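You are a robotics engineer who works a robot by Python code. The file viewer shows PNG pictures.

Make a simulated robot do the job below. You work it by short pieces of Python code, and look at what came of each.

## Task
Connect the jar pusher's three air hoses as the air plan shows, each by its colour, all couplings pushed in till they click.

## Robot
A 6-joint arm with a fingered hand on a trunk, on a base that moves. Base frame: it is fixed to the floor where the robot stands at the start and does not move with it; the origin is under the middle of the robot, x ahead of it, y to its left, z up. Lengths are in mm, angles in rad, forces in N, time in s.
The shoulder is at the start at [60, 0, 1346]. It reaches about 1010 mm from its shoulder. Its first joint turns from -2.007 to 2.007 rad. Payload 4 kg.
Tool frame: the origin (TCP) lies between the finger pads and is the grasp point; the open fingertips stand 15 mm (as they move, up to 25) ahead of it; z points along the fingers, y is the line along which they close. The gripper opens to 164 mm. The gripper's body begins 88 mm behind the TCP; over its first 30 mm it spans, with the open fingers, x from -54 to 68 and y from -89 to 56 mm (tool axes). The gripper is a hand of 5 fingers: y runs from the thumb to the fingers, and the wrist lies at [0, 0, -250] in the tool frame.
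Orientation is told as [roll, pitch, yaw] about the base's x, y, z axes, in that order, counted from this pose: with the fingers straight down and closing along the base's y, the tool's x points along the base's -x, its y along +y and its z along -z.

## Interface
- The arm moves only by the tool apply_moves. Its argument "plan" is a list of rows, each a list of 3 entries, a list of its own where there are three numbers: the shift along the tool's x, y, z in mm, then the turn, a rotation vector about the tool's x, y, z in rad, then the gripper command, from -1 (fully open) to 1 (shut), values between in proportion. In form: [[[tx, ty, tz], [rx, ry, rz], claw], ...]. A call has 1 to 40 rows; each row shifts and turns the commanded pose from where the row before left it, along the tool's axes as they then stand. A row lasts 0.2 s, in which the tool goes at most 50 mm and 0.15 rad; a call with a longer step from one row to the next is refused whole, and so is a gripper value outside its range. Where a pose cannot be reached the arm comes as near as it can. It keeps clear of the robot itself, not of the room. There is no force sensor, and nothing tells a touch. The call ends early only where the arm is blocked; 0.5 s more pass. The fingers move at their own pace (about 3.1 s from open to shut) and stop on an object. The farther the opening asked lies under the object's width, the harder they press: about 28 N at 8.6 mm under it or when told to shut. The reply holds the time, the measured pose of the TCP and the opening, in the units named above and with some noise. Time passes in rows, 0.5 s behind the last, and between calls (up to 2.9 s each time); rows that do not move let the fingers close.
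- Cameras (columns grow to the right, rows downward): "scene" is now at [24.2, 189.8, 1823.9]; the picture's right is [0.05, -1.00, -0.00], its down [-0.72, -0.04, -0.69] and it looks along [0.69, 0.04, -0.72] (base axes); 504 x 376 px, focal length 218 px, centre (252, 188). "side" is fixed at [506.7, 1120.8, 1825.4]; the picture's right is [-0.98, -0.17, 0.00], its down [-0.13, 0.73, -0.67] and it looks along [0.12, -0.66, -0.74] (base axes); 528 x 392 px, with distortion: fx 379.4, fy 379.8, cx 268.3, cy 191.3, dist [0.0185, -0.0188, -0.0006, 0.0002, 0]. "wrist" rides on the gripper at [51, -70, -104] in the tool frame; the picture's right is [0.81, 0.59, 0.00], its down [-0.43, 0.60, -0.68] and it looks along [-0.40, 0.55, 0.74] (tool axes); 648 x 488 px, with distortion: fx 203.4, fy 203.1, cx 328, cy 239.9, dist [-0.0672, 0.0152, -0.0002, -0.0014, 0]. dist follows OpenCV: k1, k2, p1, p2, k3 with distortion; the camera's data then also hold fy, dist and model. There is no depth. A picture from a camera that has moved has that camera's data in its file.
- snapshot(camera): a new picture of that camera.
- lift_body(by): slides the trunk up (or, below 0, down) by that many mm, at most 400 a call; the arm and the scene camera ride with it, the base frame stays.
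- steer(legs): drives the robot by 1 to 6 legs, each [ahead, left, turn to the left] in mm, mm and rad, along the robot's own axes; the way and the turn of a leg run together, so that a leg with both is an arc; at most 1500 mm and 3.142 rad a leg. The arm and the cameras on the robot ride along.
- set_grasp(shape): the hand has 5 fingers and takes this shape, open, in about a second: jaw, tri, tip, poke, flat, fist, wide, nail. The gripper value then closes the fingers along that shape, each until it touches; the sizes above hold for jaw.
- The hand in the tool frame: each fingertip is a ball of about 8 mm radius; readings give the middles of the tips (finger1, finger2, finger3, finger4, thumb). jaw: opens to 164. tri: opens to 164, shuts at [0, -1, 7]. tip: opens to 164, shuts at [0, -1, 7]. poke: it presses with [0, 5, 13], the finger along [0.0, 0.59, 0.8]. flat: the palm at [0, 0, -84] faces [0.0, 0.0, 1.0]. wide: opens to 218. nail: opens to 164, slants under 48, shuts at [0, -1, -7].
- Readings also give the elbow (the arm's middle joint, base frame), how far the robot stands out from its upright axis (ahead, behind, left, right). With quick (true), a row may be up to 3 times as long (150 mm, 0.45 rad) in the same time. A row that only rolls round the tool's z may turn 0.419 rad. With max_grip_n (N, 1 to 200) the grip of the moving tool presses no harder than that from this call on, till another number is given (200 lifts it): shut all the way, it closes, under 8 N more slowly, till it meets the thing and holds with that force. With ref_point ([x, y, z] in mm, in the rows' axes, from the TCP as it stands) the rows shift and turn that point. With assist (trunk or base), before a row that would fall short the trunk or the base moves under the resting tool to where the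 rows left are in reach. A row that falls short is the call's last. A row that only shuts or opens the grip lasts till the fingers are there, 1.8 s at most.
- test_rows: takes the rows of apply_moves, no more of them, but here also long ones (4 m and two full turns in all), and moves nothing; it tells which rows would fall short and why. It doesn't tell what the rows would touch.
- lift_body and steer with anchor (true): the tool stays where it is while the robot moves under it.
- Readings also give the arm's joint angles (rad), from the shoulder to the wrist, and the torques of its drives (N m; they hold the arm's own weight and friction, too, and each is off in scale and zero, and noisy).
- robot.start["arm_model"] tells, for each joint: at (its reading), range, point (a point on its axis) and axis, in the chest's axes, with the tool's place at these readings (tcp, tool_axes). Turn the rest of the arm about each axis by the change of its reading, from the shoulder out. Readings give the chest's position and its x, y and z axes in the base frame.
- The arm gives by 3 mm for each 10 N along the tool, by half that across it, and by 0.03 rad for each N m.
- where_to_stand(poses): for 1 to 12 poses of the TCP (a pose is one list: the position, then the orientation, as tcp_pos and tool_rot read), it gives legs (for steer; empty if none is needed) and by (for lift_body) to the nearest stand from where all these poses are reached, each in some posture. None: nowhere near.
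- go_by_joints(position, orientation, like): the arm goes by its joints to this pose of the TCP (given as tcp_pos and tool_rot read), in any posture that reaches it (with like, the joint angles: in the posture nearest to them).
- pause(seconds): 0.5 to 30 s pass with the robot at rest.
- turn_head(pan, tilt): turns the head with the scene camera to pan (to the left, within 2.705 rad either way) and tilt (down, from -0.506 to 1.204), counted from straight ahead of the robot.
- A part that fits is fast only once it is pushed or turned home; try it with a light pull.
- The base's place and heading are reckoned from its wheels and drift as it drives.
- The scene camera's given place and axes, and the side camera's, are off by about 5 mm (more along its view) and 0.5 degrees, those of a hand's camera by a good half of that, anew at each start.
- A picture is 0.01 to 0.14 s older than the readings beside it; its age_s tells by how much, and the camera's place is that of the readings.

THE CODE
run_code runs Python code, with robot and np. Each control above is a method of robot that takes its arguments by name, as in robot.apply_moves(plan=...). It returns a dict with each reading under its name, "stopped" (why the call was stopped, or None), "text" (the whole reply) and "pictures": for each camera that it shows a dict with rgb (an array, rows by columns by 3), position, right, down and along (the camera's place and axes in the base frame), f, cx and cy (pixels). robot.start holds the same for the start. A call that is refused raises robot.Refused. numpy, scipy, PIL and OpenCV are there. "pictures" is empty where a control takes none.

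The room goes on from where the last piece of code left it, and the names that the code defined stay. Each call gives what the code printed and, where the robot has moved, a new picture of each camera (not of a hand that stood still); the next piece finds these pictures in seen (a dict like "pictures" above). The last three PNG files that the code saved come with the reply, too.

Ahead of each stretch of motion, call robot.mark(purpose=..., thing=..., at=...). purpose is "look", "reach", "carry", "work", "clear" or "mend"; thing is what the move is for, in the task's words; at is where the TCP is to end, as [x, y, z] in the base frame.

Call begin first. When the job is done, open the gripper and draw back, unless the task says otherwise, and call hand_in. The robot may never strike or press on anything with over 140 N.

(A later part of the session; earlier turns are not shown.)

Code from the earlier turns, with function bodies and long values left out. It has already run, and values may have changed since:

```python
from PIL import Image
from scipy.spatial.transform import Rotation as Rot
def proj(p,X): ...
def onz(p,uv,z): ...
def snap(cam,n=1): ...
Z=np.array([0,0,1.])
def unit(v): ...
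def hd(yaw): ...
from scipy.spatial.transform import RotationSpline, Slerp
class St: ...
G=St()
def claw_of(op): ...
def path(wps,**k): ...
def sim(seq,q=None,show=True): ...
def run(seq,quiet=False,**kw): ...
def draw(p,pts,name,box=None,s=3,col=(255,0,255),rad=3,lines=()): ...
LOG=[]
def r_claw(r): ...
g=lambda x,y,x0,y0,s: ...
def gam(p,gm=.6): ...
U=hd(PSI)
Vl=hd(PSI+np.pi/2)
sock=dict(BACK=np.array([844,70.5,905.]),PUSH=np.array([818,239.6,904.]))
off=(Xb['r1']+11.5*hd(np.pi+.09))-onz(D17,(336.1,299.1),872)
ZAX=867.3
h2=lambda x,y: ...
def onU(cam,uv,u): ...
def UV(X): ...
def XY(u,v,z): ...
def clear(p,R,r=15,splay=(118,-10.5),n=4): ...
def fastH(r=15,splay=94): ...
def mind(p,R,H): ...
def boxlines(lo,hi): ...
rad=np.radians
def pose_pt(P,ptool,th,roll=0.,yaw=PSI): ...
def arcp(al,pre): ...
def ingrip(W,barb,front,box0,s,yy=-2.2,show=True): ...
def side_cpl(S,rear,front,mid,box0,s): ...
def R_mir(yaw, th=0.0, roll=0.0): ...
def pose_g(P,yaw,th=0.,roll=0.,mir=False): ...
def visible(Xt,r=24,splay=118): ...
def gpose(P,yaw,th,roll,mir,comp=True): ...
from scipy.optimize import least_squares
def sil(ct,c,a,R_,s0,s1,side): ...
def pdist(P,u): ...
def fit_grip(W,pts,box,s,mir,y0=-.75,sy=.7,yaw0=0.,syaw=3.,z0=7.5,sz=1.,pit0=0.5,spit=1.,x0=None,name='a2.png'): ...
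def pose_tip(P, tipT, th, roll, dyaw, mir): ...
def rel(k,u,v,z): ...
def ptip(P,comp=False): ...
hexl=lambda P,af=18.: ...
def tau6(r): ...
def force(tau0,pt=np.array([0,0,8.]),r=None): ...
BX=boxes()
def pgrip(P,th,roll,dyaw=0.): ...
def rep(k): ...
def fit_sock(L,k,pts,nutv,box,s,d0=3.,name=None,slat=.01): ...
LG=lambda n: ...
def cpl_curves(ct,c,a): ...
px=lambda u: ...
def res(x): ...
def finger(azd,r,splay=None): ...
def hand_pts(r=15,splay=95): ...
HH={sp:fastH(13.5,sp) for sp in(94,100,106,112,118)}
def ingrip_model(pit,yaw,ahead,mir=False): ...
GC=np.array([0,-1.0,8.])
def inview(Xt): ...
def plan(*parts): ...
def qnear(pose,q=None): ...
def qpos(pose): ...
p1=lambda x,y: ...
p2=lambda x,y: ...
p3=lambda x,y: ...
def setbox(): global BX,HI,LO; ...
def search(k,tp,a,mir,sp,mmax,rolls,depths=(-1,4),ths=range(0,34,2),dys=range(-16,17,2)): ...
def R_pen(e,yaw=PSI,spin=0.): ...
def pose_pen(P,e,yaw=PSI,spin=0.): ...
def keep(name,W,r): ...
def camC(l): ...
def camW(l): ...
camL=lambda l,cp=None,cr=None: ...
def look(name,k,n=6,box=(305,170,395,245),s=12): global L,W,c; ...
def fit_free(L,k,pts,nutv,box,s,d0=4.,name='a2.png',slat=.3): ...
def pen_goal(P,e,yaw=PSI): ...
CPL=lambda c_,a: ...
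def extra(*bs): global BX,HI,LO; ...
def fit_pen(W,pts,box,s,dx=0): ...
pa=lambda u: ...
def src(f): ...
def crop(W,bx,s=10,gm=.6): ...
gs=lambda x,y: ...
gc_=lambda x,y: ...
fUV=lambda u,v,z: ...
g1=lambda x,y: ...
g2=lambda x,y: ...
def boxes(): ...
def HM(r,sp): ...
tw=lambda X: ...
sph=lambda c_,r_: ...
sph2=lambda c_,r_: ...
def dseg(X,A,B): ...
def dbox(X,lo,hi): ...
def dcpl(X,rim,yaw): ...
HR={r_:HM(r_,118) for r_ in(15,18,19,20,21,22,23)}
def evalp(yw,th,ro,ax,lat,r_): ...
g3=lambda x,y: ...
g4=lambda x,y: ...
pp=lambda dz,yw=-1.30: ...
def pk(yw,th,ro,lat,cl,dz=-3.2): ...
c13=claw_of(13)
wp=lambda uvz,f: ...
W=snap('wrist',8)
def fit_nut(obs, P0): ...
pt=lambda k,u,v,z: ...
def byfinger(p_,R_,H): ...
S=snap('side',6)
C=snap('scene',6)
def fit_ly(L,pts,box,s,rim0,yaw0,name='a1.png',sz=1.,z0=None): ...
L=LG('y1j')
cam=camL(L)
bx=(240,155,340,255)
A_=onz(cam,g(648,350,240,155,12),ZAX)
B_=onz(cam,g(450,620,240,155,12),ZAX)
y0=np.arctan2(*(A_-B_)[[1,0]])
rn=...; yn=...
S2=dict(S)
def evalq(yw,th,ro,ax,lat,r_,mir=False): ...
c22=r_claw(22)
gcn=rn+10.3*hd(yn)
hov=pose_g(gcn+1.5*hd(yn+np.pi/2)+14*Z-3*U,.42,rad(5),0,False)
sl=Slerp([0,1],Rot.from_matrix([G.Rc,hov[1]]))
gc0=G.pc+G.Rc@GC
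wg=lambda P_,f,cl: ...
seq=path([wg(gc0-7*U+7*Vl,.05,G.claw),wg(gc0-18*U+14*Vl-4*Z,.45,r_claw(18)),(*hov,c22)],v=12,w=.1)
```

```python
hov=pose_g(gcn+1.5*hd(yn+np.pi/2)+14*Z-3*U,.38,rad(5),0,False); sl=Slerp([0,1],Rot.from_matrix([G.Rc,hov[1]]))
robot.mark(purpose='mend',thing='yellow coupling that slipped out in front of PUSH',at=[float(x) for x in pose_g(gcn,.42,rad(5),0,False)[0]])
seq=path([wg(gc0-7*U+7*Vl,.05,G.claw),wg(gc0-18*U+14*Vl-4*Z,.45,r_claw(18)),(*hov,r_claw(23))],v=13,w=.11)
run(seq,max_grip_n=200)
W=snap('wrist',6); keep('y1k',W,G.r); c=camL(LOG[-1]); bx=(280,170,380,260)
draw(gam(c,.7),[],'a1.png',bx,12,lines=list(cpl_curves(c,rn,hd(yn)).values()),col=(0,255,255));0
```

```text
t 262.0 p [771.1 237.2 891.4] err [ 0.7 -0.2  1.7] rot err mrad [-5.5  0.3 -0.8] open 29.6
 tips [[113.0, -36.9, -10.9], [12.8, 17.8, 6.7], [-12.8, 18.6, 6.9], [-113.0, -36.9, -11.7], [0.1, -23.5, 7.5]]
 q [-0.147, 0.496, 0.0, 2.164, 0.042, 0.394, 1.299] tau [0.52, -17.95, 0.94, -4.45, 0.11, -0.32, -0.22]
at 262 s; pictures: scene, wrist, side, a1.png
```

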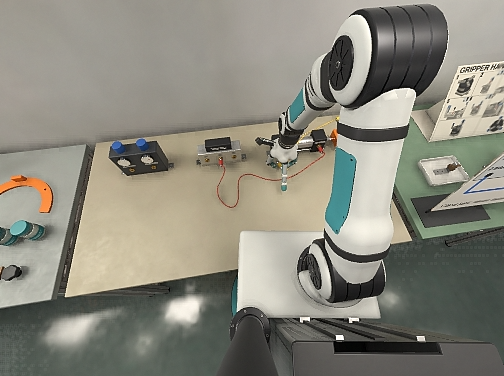

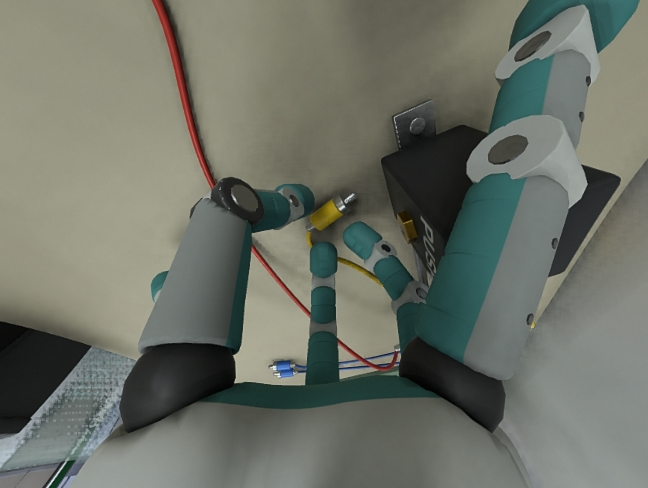

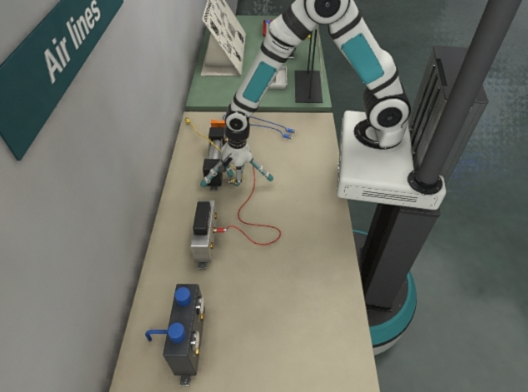

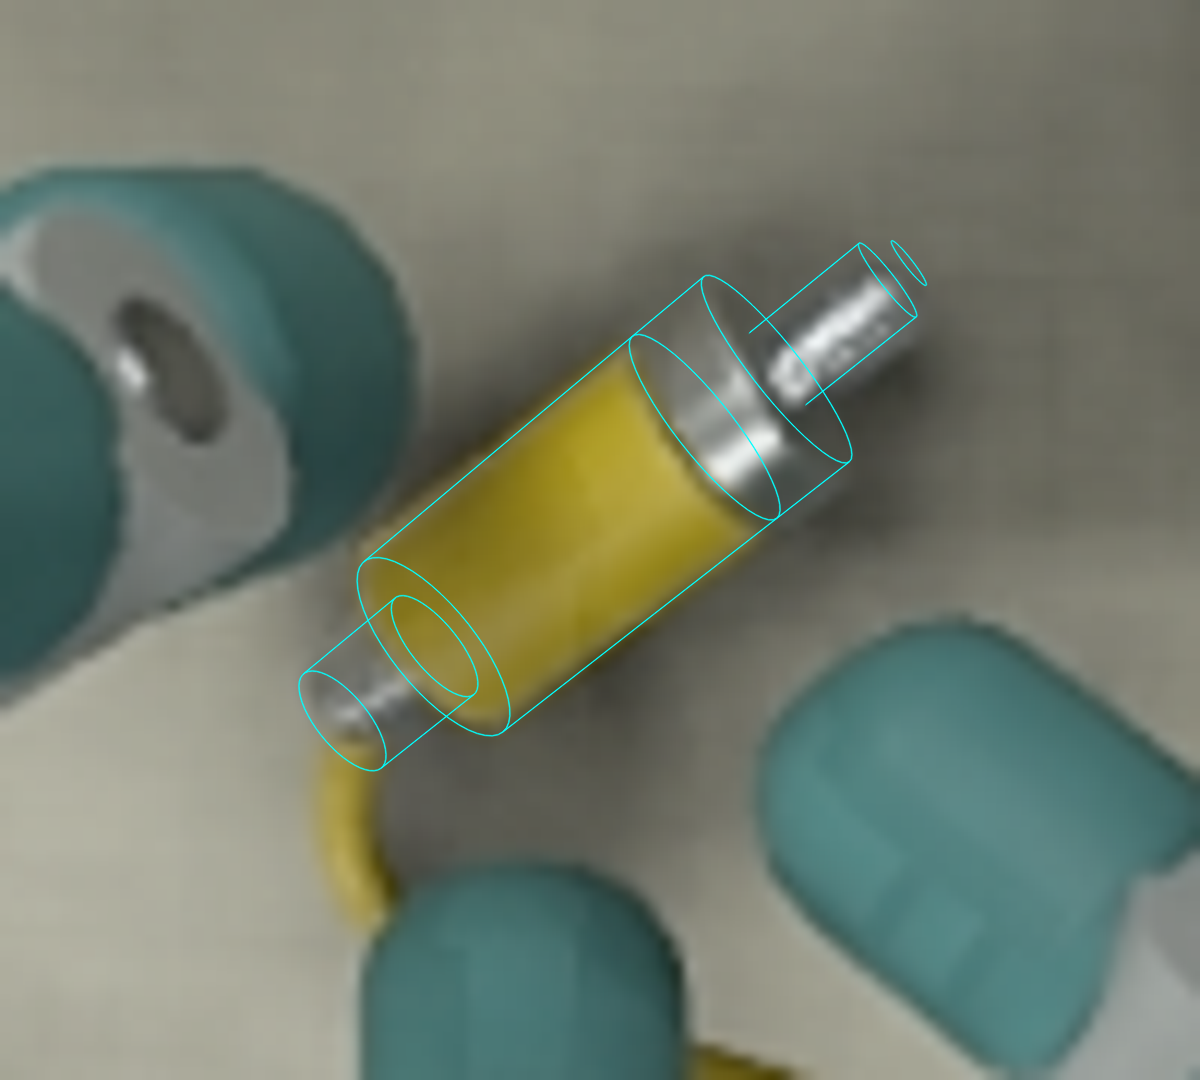

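```python
rn,yn=fit_ly(LOG[-1],{'s':[(400,512),(500,438),(610,352),(540,700),(640,628),(745,548)],'rim':[(358,560),(385,640),(440,705),(490,735)],'front':[(622,360),(660,430),(720,500),(765,530)]},bx,12,rn,yn,name=None)
tau0=tau6(G.r)
def pk(yw,th,ro,lat,cl,dz,ax=10.3,mir=False): return (*pose_g(rn+ax*hd(yn)+lat*hd(yn+np.pi/2)+dz*Z,yw,rad(th),rad(ro),mir),cl)
print(evalq(.36,5,0,10.3,1.5,23))
run([pk(.37,5,0,1.5,G.claw,8,9),pk(.36,5,0,1.5,G.claw,2),pk(.36,5,0,1.5,G.claw,-2)]); print(force(tau0)[0])
W=snap('wrist',6); keep('y1l',W,G.r); c=camL(LOG[-1])
draw(gam(c,.7),[],'a1.png',(280,180,390,290),11,lines=list(cpl_curves(c,rn,hd(yn)).values()),col=(0,255,255));0
```

```text
rim [764.66 232.56 866.88] uv [791.84 108.56 866.88] yaw 0.465 cost 6.7
[3.18 2.71]
t 263.1 p [774.5 236.2 876.4] err [ 1.6 -1.1  3.6] rot err mrad [-10.2   1.8  -3.2] open 29.7
 tips [[113.0, -36.9, -10.9], [12.8, 17.8, 6.7], [-12.7, 18.2, 6.1], [-113.0, -36.9, -11.7], [0.1, -23.5, 7.5]]
 q [-0.147, 0.543, 0.0, 2.145, 0.031, 0.374, 1.33] tau [0.14, -17.83, 1.09, -4.75, 0.03, -0.42, -0.12]
[ 0.46  0.01 -0.38]
at 263 s; pictures: scene, wrist, side, a1.png
```

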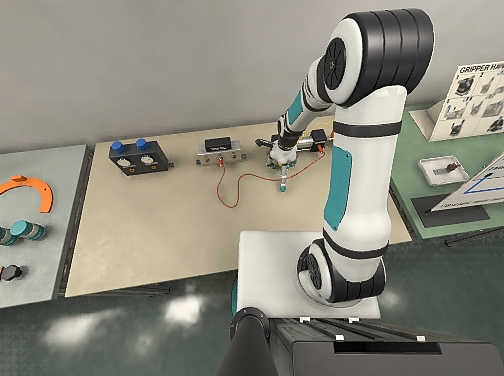

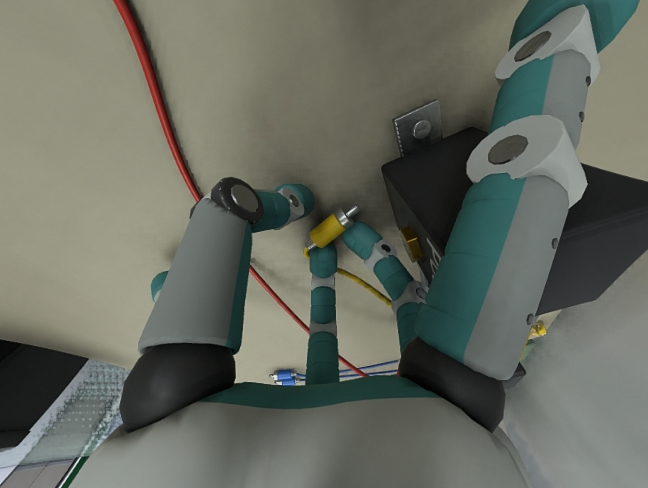

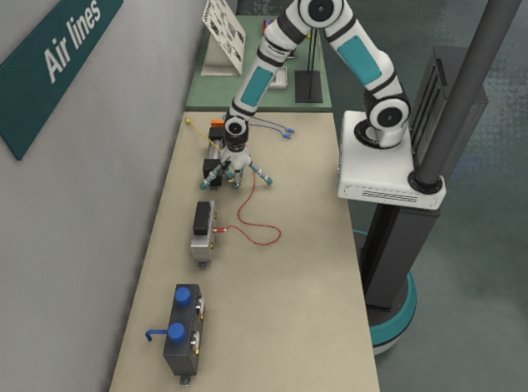

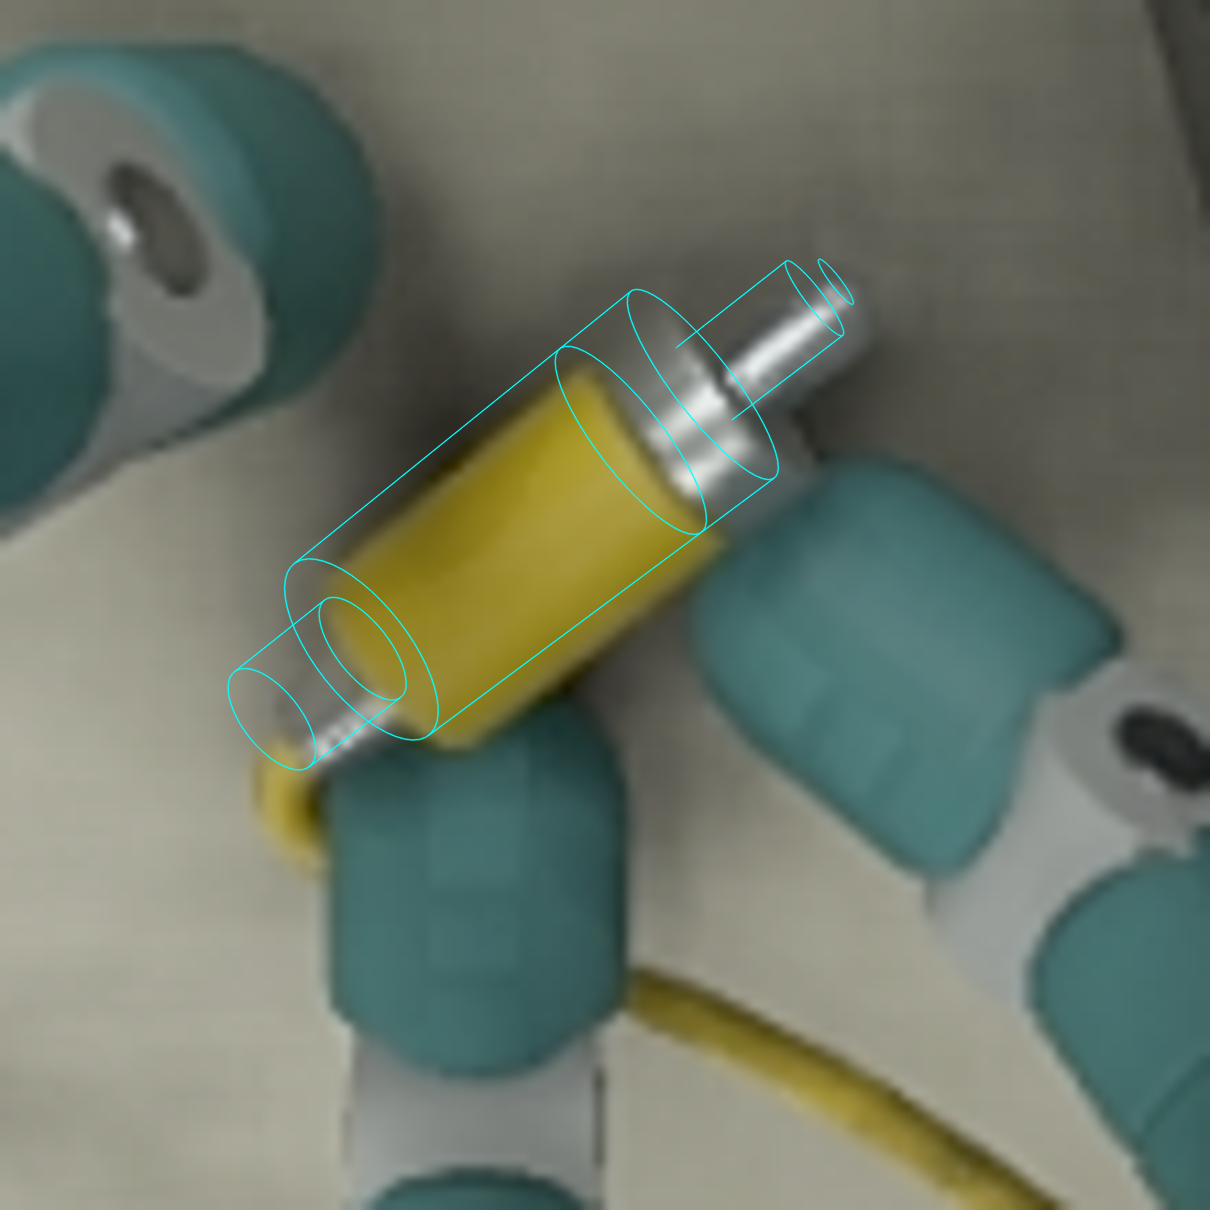

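```python
rn0=rn.copy()
rn,yn=fit_ly(LOG[-1],{'s':[(350,560),(460,462),(565,370),(500,725),(600,645),(715,552)],'rim':[(325,600),(350,660),(400,725),(450,752)],'front':[(585,375),(625,450),(680,515),(720,542)]},(280,180,390,290),11,rn,yn,name=None,z0=865.6,sz=.7)
print(UV(rn-rn0)); rn[2]=866.9
run([pk(.38,5,0,2.5,r_claw(20),-3.2),pk(.40,5,0,1.2,r_claw(17),-3.2),pk(.40,5,0,1,c13,-3.2),pk(.40,5,0,1,c13,-3.2),pk(.40,5,0,1,c13,-3.2)],max_grip_n=12); print(force(tau0)[0])
W=snap('wrist',6); keep('y1m',W,G.r)
bx=(290,190,370,255); Image.fromarray(crop(W,bx,16,.7)).save('a1.png')
```

```text
rim [766.63 230.21 866.02] uv [793.41 105.93 866.02] yaw 0.502 cost 3.1
[ 1.57 -2.63 -0.86]
t 265.2 p [775.7 234.8 874.9] err [ 0.8 -0.1  3.2] rot err mrad [-9.4  9.4  0.2] open 22.6
 tips [[90.8, -30.0, 5.3], [6.5, 11.5, 4.2], [-8.3, 12.4, 3.6], [-98.6, -32.1, 1.0], [-0.2, -13.5, 3.8]]
 q [-0.14, 0.55, 0.0, 2.136, 0.044, 0.382, 1.269] tau [1.15, -18.06, 1.11, -4.44, -0.17, -0.46, -0.05]
[ 0.37 -2.18 -0.42]
at 265 s; pictures: scene, wrist, side, a1.png
```

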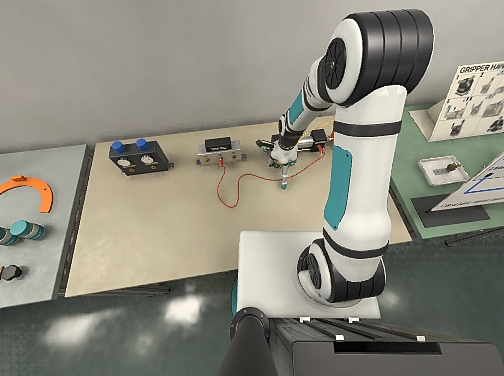

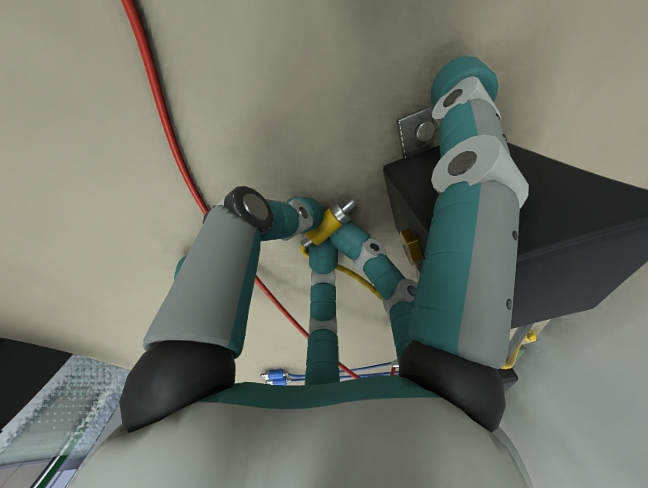

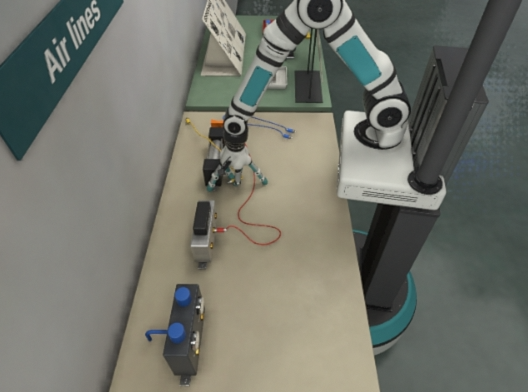

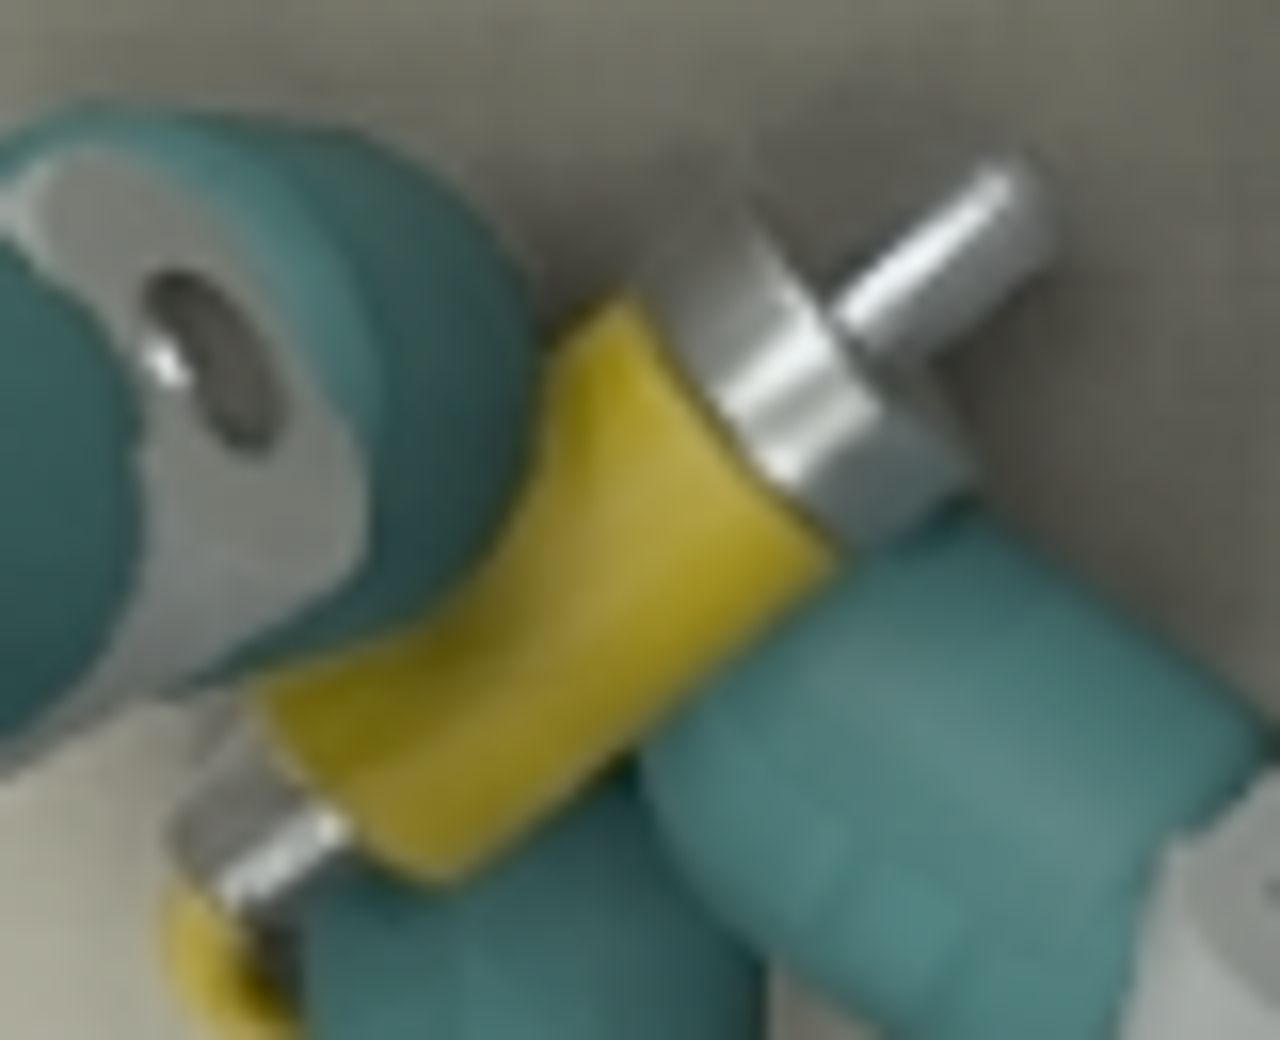

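```python
pts={'s':[(560,345),(620,292),(480,865),(620,752),(760,640),(835,575),(950,495)],'rim':[(245,690),(285,765),(360,840),(440,882)],'front':[(635,295),(690,380),(760,470),(835,555)],'collar':[(745,200),(810,300),(890,400),(970,470)],'n':[(930,352),(1030,280)]}
tipT,aT=fit_grip(W,pts,bx,16,False,y0=-.8,yaw0=-4,z0=6.,pit0=5,spit=1.2,name='a1.png')
for th,ro,dy in((4,-30,-3),(5,-30,-2),(5,-35,-2),(6,-35,-2),(5,-40,-2),(5,-30,0),(5,-35,0)):
    R_=pose_tip(sock['PUSH'],tipT,rad(th),0,rad(dy),False)[1]; mis=np.degrees(np.arccos((R_@aT)@U))
    print(th,ro,dy,'mis %.1f'%mis,[{k:v for k,v in byfinger(*pose_tip(sock['PUSH']+d*U,tipT,rad(th),rad(ro),rad(dy),False),HH[94]).items() if v<6} for d in(-1,4)])
```

```text
rim [-10.15   0.23   5.58] pitch 8.1 yaw -5.8 tip [25.99 -3.51 10.73] rms px 1.02
4 -30 -3 mis 5.0 [{'f1': -4.2}, {'f1': -0.3, 'f2': 2.4}]
5 -30 -2 mis 4.9 [{'f1': -3.8}, {'f1': 0.0, 'f2': 2.4}]
5 -35 -2 mis 4.9 [{'f1': -3.7}, {'f1': 0.3, 'f2': 2.6}]
6 -35 -2 mis 4.4 [{'f1': -3.5}, {'f1': 0.4, 'f2': 3.1}]
5 -40 -2 mis 4.9 [{'f1': -3.8}, {'f1': 0.5, 'f2': 2.7}]
5 -30 0 mis 6.6 [{'f1': -3.2}, {'f1': 0.6, 'f2': 1.4}]
5 -35 0 mis 6.6 [{'f1': -3.3}, {'f1': 0.7, 'f2': 1.6}]
at 265 s; pictures: a1.png
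```

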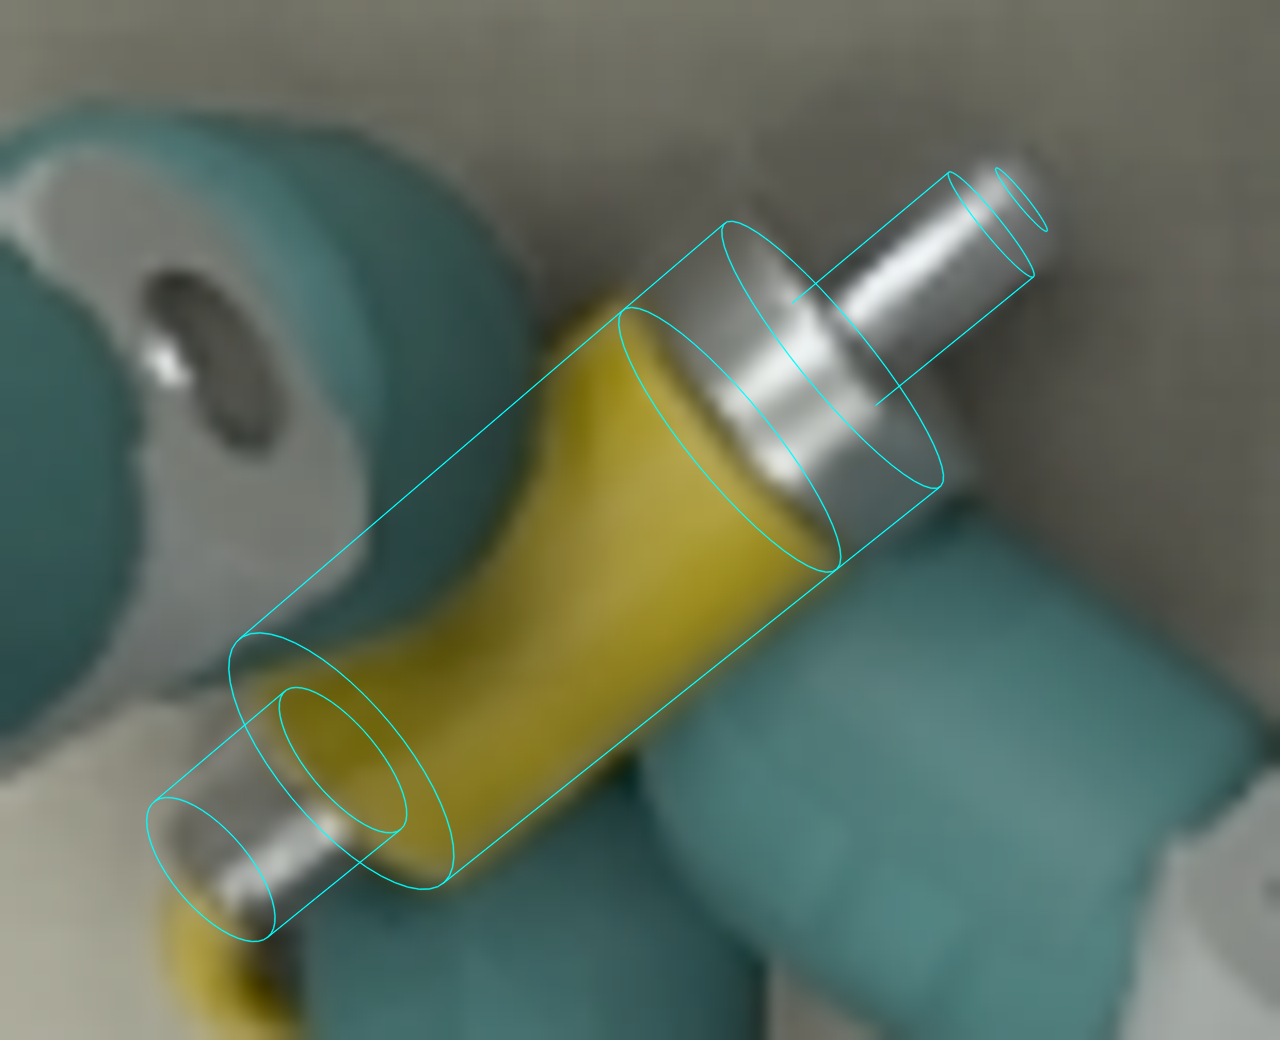

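```python
tipT,aT=np.array([26.,-4.,11.2]),unit([1,-np.tan(rad(6)),np.tan(rad(6.5))])
for th,ro,dy in((6,-33,-3),(7,-40,0),(7,-40,2),(7,-45,2),(7,-50,1),(8,-50,0),(8,-60,0)):
    R_=pose_tip(sock['PUSH'],tipT,rad(th),0,rad(dy),False)[1]; mis=np.degrees(np.arccos((R_@aT)@U))
    print(th,ro,dy,'mis %.1f'%mis,[{k:v for k,v in byfinger(*pose_tip(sock['PUSH']+d*U,tipT,rad(th),rad(ro),rad(dy),False),HH[94]).items() if v<6} for d in(-1,1.5,4)])
ORI=(rad(7),rad(-38),rad(0)); c8=claw_of(8)
goal=ptip(rel('PUSH',-8,11,.5)); sl=Slerp([0,1],Rot.from_matrix([G.Rc,goal[1]])); gc0=G.pc+G.Rc@GC; gc1=goal[0]+goal[1]@GC
seq=[wg(gc0+1.5*Z,0,c8),wg(gc0+5*Z-U,0,c8)]
seq=plan(lambda:seq,lambda:path([wg(gc0+20*Z-3*U+5*Vl,.25,c8),wg(gc1-5*U+4*Vl,.8,c8),(*goal,c8)],v=12,w=.1,ramp=2))
Q=sim(seq)
for p_,R_,c_ in seq: print(np.round(UV(p_+R_@GC)-UV(sock['PUSH'])),{k:v for k,v in byfinger(p_,R_,HH[94]).items() if v<8})
```

```text
6 -33 -3 mis 3.0 [{'f1': -4.0}, {'f1': -2.0}, {'f1': -0.1, 'f2': 3.7}]
7 -40 0 mis 6.0 [{'f1': -3.3}, {'f1': -1.3, 'f2': 5.3}, {'f1': 0.8, 'f2': 2.9}]
7 -40 2 mis 8.0 [{'f1': -2.8}, {'f1': -1.0, 'f2': 4.4}, {'f1': 1.0, 'f2': 2.0}]
7 -45 2 mis 8.0 [{'f1': -3.3, 'cam': 2.4}, {'f1': -1.5, 'f2': 4.4, 'cam': 2.4}, {'f1': 0.6, 'f2': 2.1, 'cam': 2.4}]
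7 -50 1 mis 7.0 [{'f1': -4.1, 'cam': -0.1}, {'f1': -1.9, 'f2': 4.9, 'cam': -0.1}, {'f1': 0.3, 'f2': 2.5, 'cam': -0.1}]
8 -50 0 mis 6.1 [{'f1': -3.8, 'cam': -0.1}, {'f1': -1.6, 'f2': 5.8, 'cam': -0.1}, {'f1': 0.5, 'f2': 3.4, 'cam': -0.1}]
8 -60 0 mis 6.1 [{'f1': -4.7, 'cam': -2.4}, {'f1': -2.6, 'f2': 5.6, 'cam': -2.4}, {'f1': -0.4, 'f2': 3.1, 'cam': -2.4}]
rows 12 end q [-0.52  0.63  2.05 -0.96  0.85  2.68] min margins [1.44 0.81 0.39 1.91 0.56 0.32] max step [0.06 0.04 0.03 0.23 0.08 0.29]
[-42.   4. -37.] {'f1': -0.1, 'f2': -1.2, 'f3': -2.6, 'f4': -8.7, 'th': -1.9}
[-43.   4. -33.] {'f1': 1.0, 'f2': 2.3, 'f3': 0.9, 'f4': -5.2, 'th': 1.6}
[-43.   5. -31.] {'f1': 4.4, 'f2': 5.4, 'f3': 4.0, 'f4': -3.0, 'th': 4.0}
[-44.   7. -25.] {'f2': 7.6, 'f4': 1.0}
[-45.   9. -18.] {'f4': 5.8}
[-44.  10. -12.] {}
[-43.  12.  -6.] {}
[-41.  13.  -1.] {}
[-40.  13.   2.] {}
[-38.  12.   2.] {}
[-35.  10.   2.] {'f1': 7.9, 'cam': 6.8}
[-34.   9.   2.] {'f1': 5.8, 'cam': 4.0}
at 265 s; pictures: none, as the robot has not moved
```

```python
ORI=(rad(6.5),rad(-33),rad(-1.5))
goal=ptip(rel('PUSH',-6,9,.5)); sl=Slerp([0,1],Rot.from_matrix([G.Rc,goal[1]])); gc1=goal[0]+goal[1]@GC
robot.mark(purpose='carry',thing='yellow coupling to pusher port PUSH',at=[float(x) for x in goal[0]])
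seq=[wg(gc0+1.5*Z,0,c8),wg(gc0+5*Z-U,0,c8)]
seq=plan(lambda:seq,lambda:path([wg(gc0+20*Z-3*U+5*Vl,.25,c8),wg(gc1-6*U+4*Vl,.8,c8),(*goal,c8)],v=12,w=.1,ramp=2))
run(seq,max_grip_n=10)
bx=(295,180,395,255); look('y1n','PUSH',6,bx,14)
```

```text
t 268.0 p [781.9 242.7 912.9] err [-0.6 -1.4  1.7] rot err mrad [-4.5  0.5  0.2] open 19.2
 tips [[89.9, -28.7, 5.4], [7.0, 11.5, 5.4], [-8.0, 13.2, 4.5], [-90.1, -28.6, 4.6], [0.1, -13.7, 4.7]]
 q [-0.471, 0.59, 0.0, 2.07, -0.902, 0.782, 2.625] tau [1.04, -20.36, 0.57, -4.84, -0.48, 0.39, -0.17]
tip cmd [-6.   9.   0.5] meas [-6.84  7.67  2.18] axis err deg [ 3.75 -2.42] F [ 0.62 -1.69  4.52]
at 268 s; pictures: scene, wrist, side, a1.png
```

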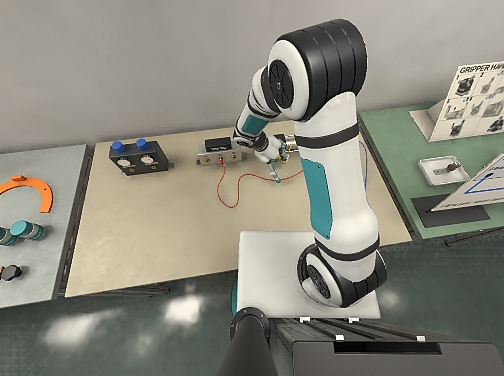

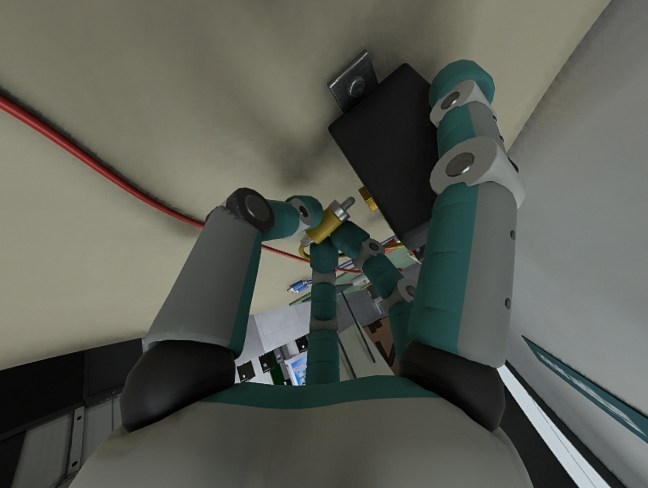

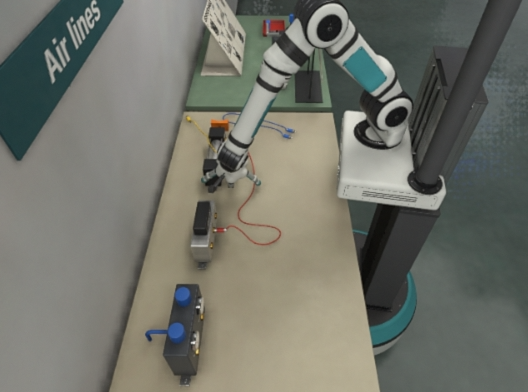

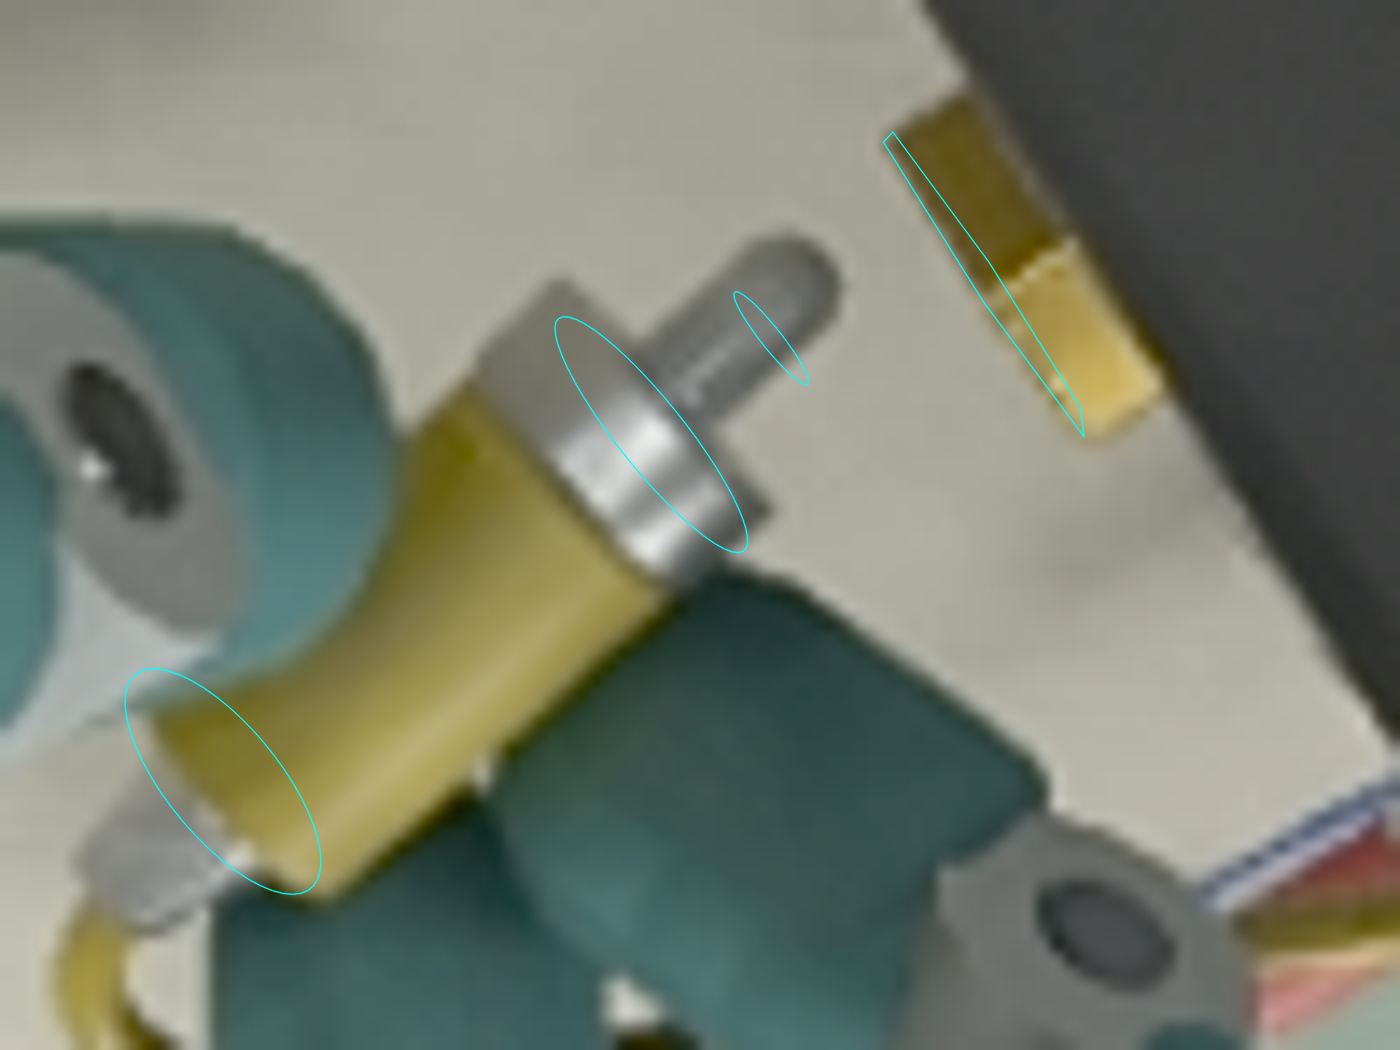

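```python
pts={'s':[(410,435),(470,378),(345,885),(450,800),(560,700),(670,598)],'rim':[(142,715),(180,790),(250,865),(315,905)],'front':[(475,378),(530,445),(600,530),(665,590)],'collar':[(560,275),(620,330),(720,440),(770,510)],'n':[(660,328),(745,248),(720,418),(820,332)]}
tipT,aT=fit_grip(W,pts,bx,14,False,y0=-.6,yaw0=-7,syaw=2.5,z0=6.5,sz=1.5,pit0=9,spit=5,name='a1.png')
o4=('y1n',(295,180),14,{(2,0):(884,140),(1,0):(983,312),(0,0):(1088,447)})
Pi=fit_nut([o4],sock['PUSH'])
for th,ro,dy in((8,-33,-4),(10,-33,-4),(10,-33,-2),(12,-33,-4)):
    R_=pose_tip(sock['PUSH'],tipT,rad(th),0,rad(dy),False)[1]; mis=np.degrees(np.arccos((R_@aT)@U))
    print(th,ro,dy,'mis %.1f'%mis,[{k:v for k,v in byfinger(*pose_tip(sock['PUSH']+d*U,tipT,rad(th),rad(ro),rad(dy),False),HH[94]).items() if v<6} for d in(-1,1.5,4)])
```

```text
rim [-8.33 -0.77  4.26] pitch 14.3 yaw -6.4 tip [27.01 -4.83 13.26] rms px 0.35
shift [0.22 3.96 2.22] rms 0.17 sd [0.17 1.84 0.88]
8 -33 -4 mis 6.7 [{'f1': -4.7}, {'f1': -2.9}, {'f1': -1.1}]
10 -33 -4 mis 4.9 [{'f1': -4.5, 'f4': 5.5}, {'f1': -2.7, 'f4': 5.5}, {'f1': -1.0, 'f4': 5.5}]
10 -33 -2 mis 6.1 [{'f1': -3.7}, {'f1': -2.0}, {'f1': -0.2}]
12 -33 -4 mis 3.3 [{'f1': -4.2, 'f4': 2.2}, {'f1': -2.5, 'f4': 2.2}, {'f1': -0.8, 'f4': 2.2}]
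at 268 s; pictures: a1.png
```

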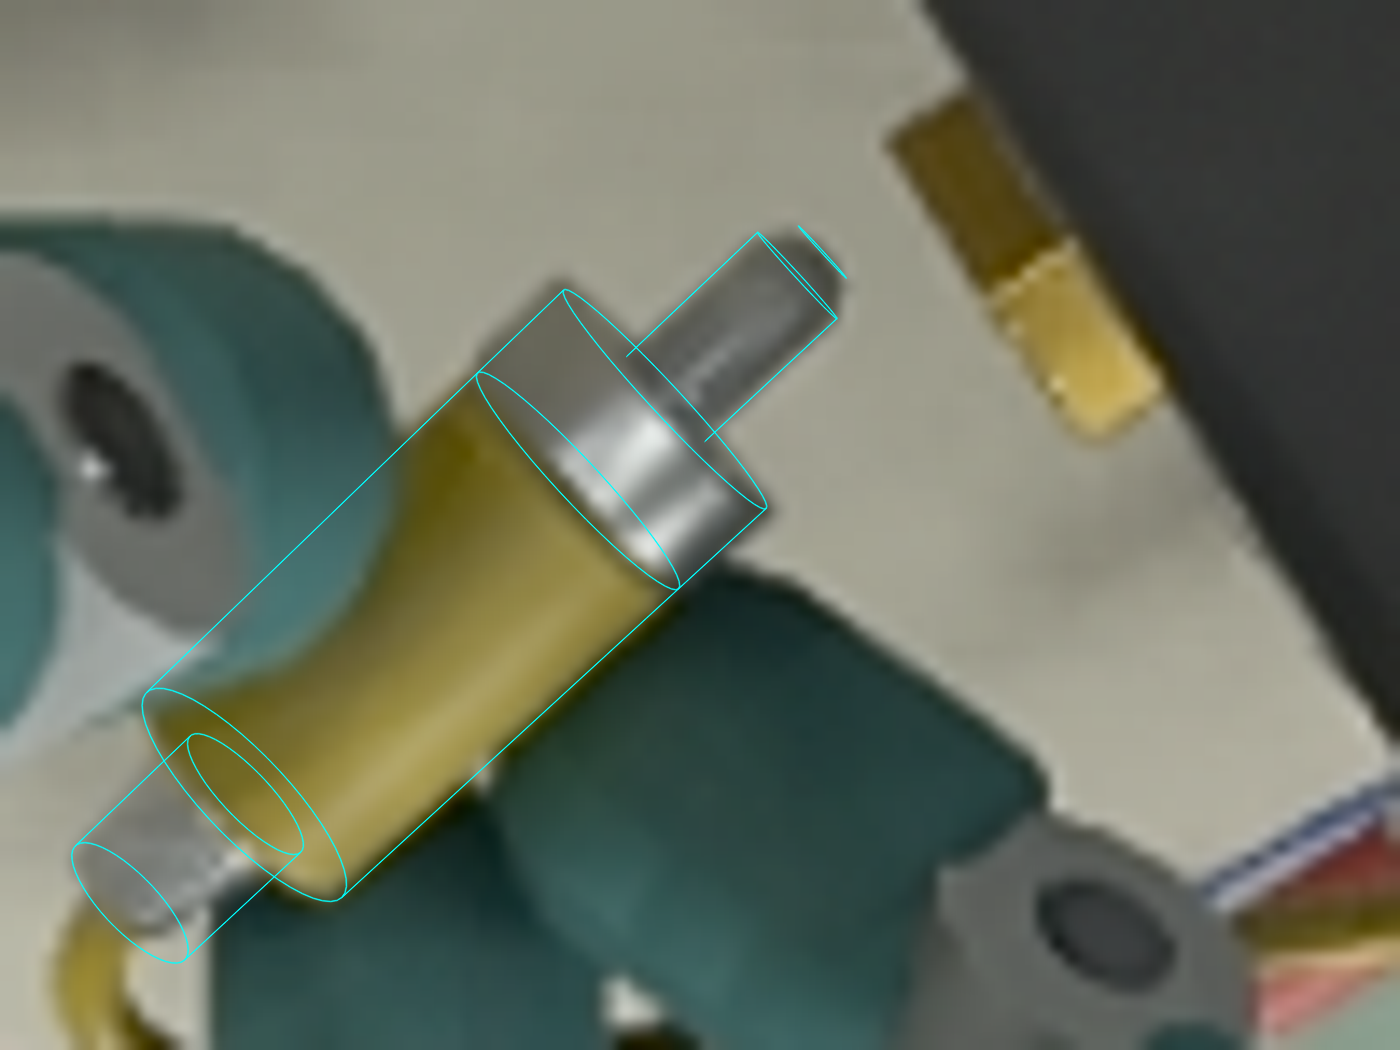

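```python
cam=camL(LG('y1n')); ray_=unit(Pi-cam['position']); Pt=Pi+ray_*(((sock['PUSH']-Pi)@ray_)-.8); print(UV(Pt-sock['PUSH'])); sock['PUSH']=Pt; setbox()
tau0=tau6(G.r)
ORI=(rad(8.7),rad(-33),rad(-2.5)); s_=[pt('PUSH',-3.5,7,.7)]
ORI=(rad(11),rad(-33),rad(-3)); s_+=[pt('PUSH',-1.8,3,.3),pt('PUSH',-1.3,0,0)]
run(s_,quiet=True); print(G.tips.tolist(),G.r['opening'])
look('y1o','PUSH',6,bx,14)
```

```text
[-0.02  0.6   0.6 ]
[[88.1, -31.4, 5.1], [7.0, 11.5, 5.4], [-8.3, 12.0, 5.8], [-89.3, -28.8, 4.9], [0.1, -13.7, 4.7]] 18.9
tip cmd [-1.3  0.   0. ] meas [-1.18  0.65  1.62] axis err deg [ 1.14 -4.57] F [-0.86 -2.05  0.4 ]
at 271 s; pictures: scene, wrist, side, a1.png
```

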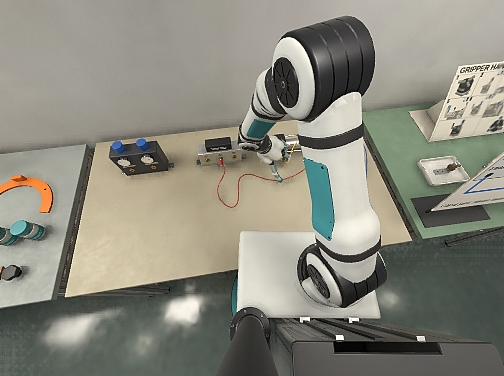

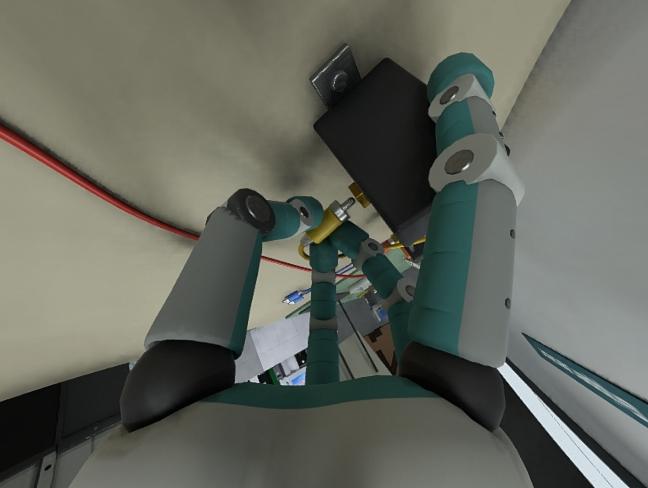

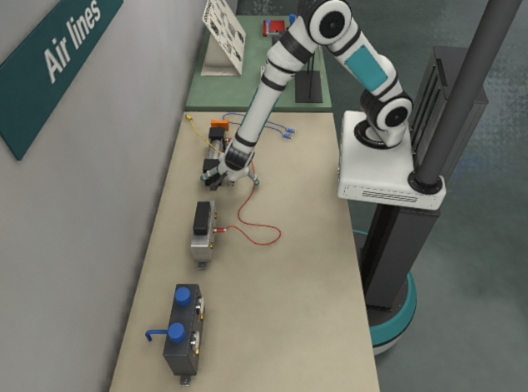

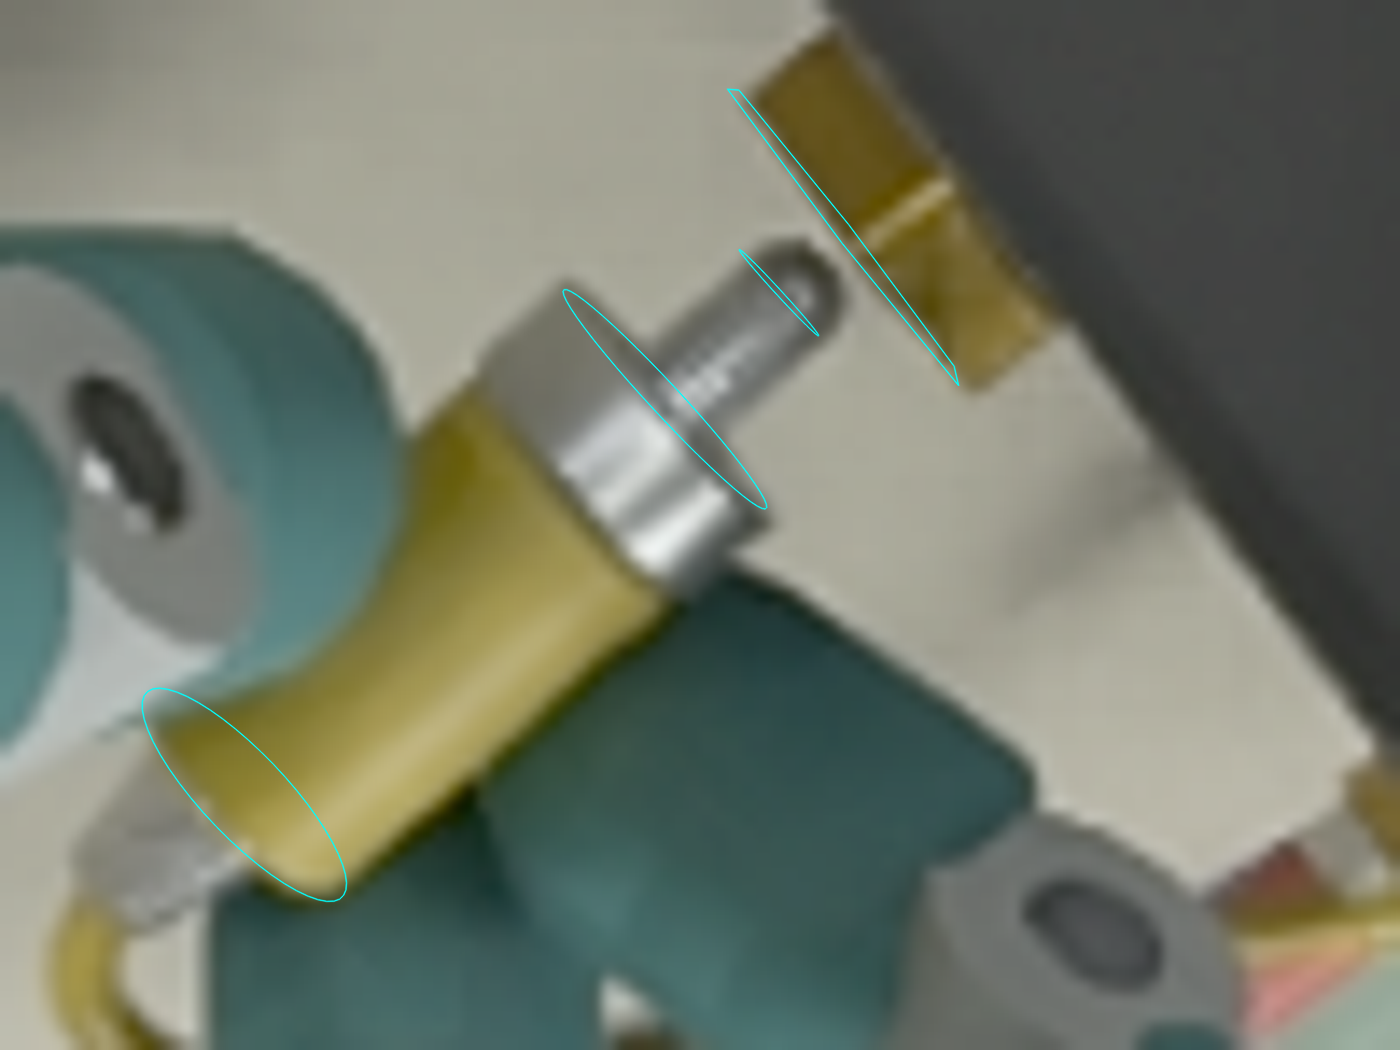

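```python
robot.mark(purpose='work',thing='yellow coupling into pusher port PUSH',at=[float(x) for x in ptip(rel('PUSH',8,0,0))[0]])
run([pt('PUSH',-.3,-1.4,-.7),pt('PUSH',2,-1.3,-.7),pt('PUSH',4.2,-1,-.6)],quiet=True); print(G.tips.tolist(),G.r['opening'])
look('y1p','PUSH',6,bx,14)
```

```text
[[90.6, -31.9, 4.1], [5.6, 9.7, 5.5], [-9.6, 12.2, 5.1], [-89.3, -28.8, 4.9], [0.1, -13.7, 4.7]] 18.4
tip cmd [ 4.2 -1.  -0.6] meas [2.05 0.61 0.32] axis err deg [ 1.14 -4.57] F [ 1.74 -2.07  0.84]
at 272 s; pictures: scene, wrist, side, a1.png
```

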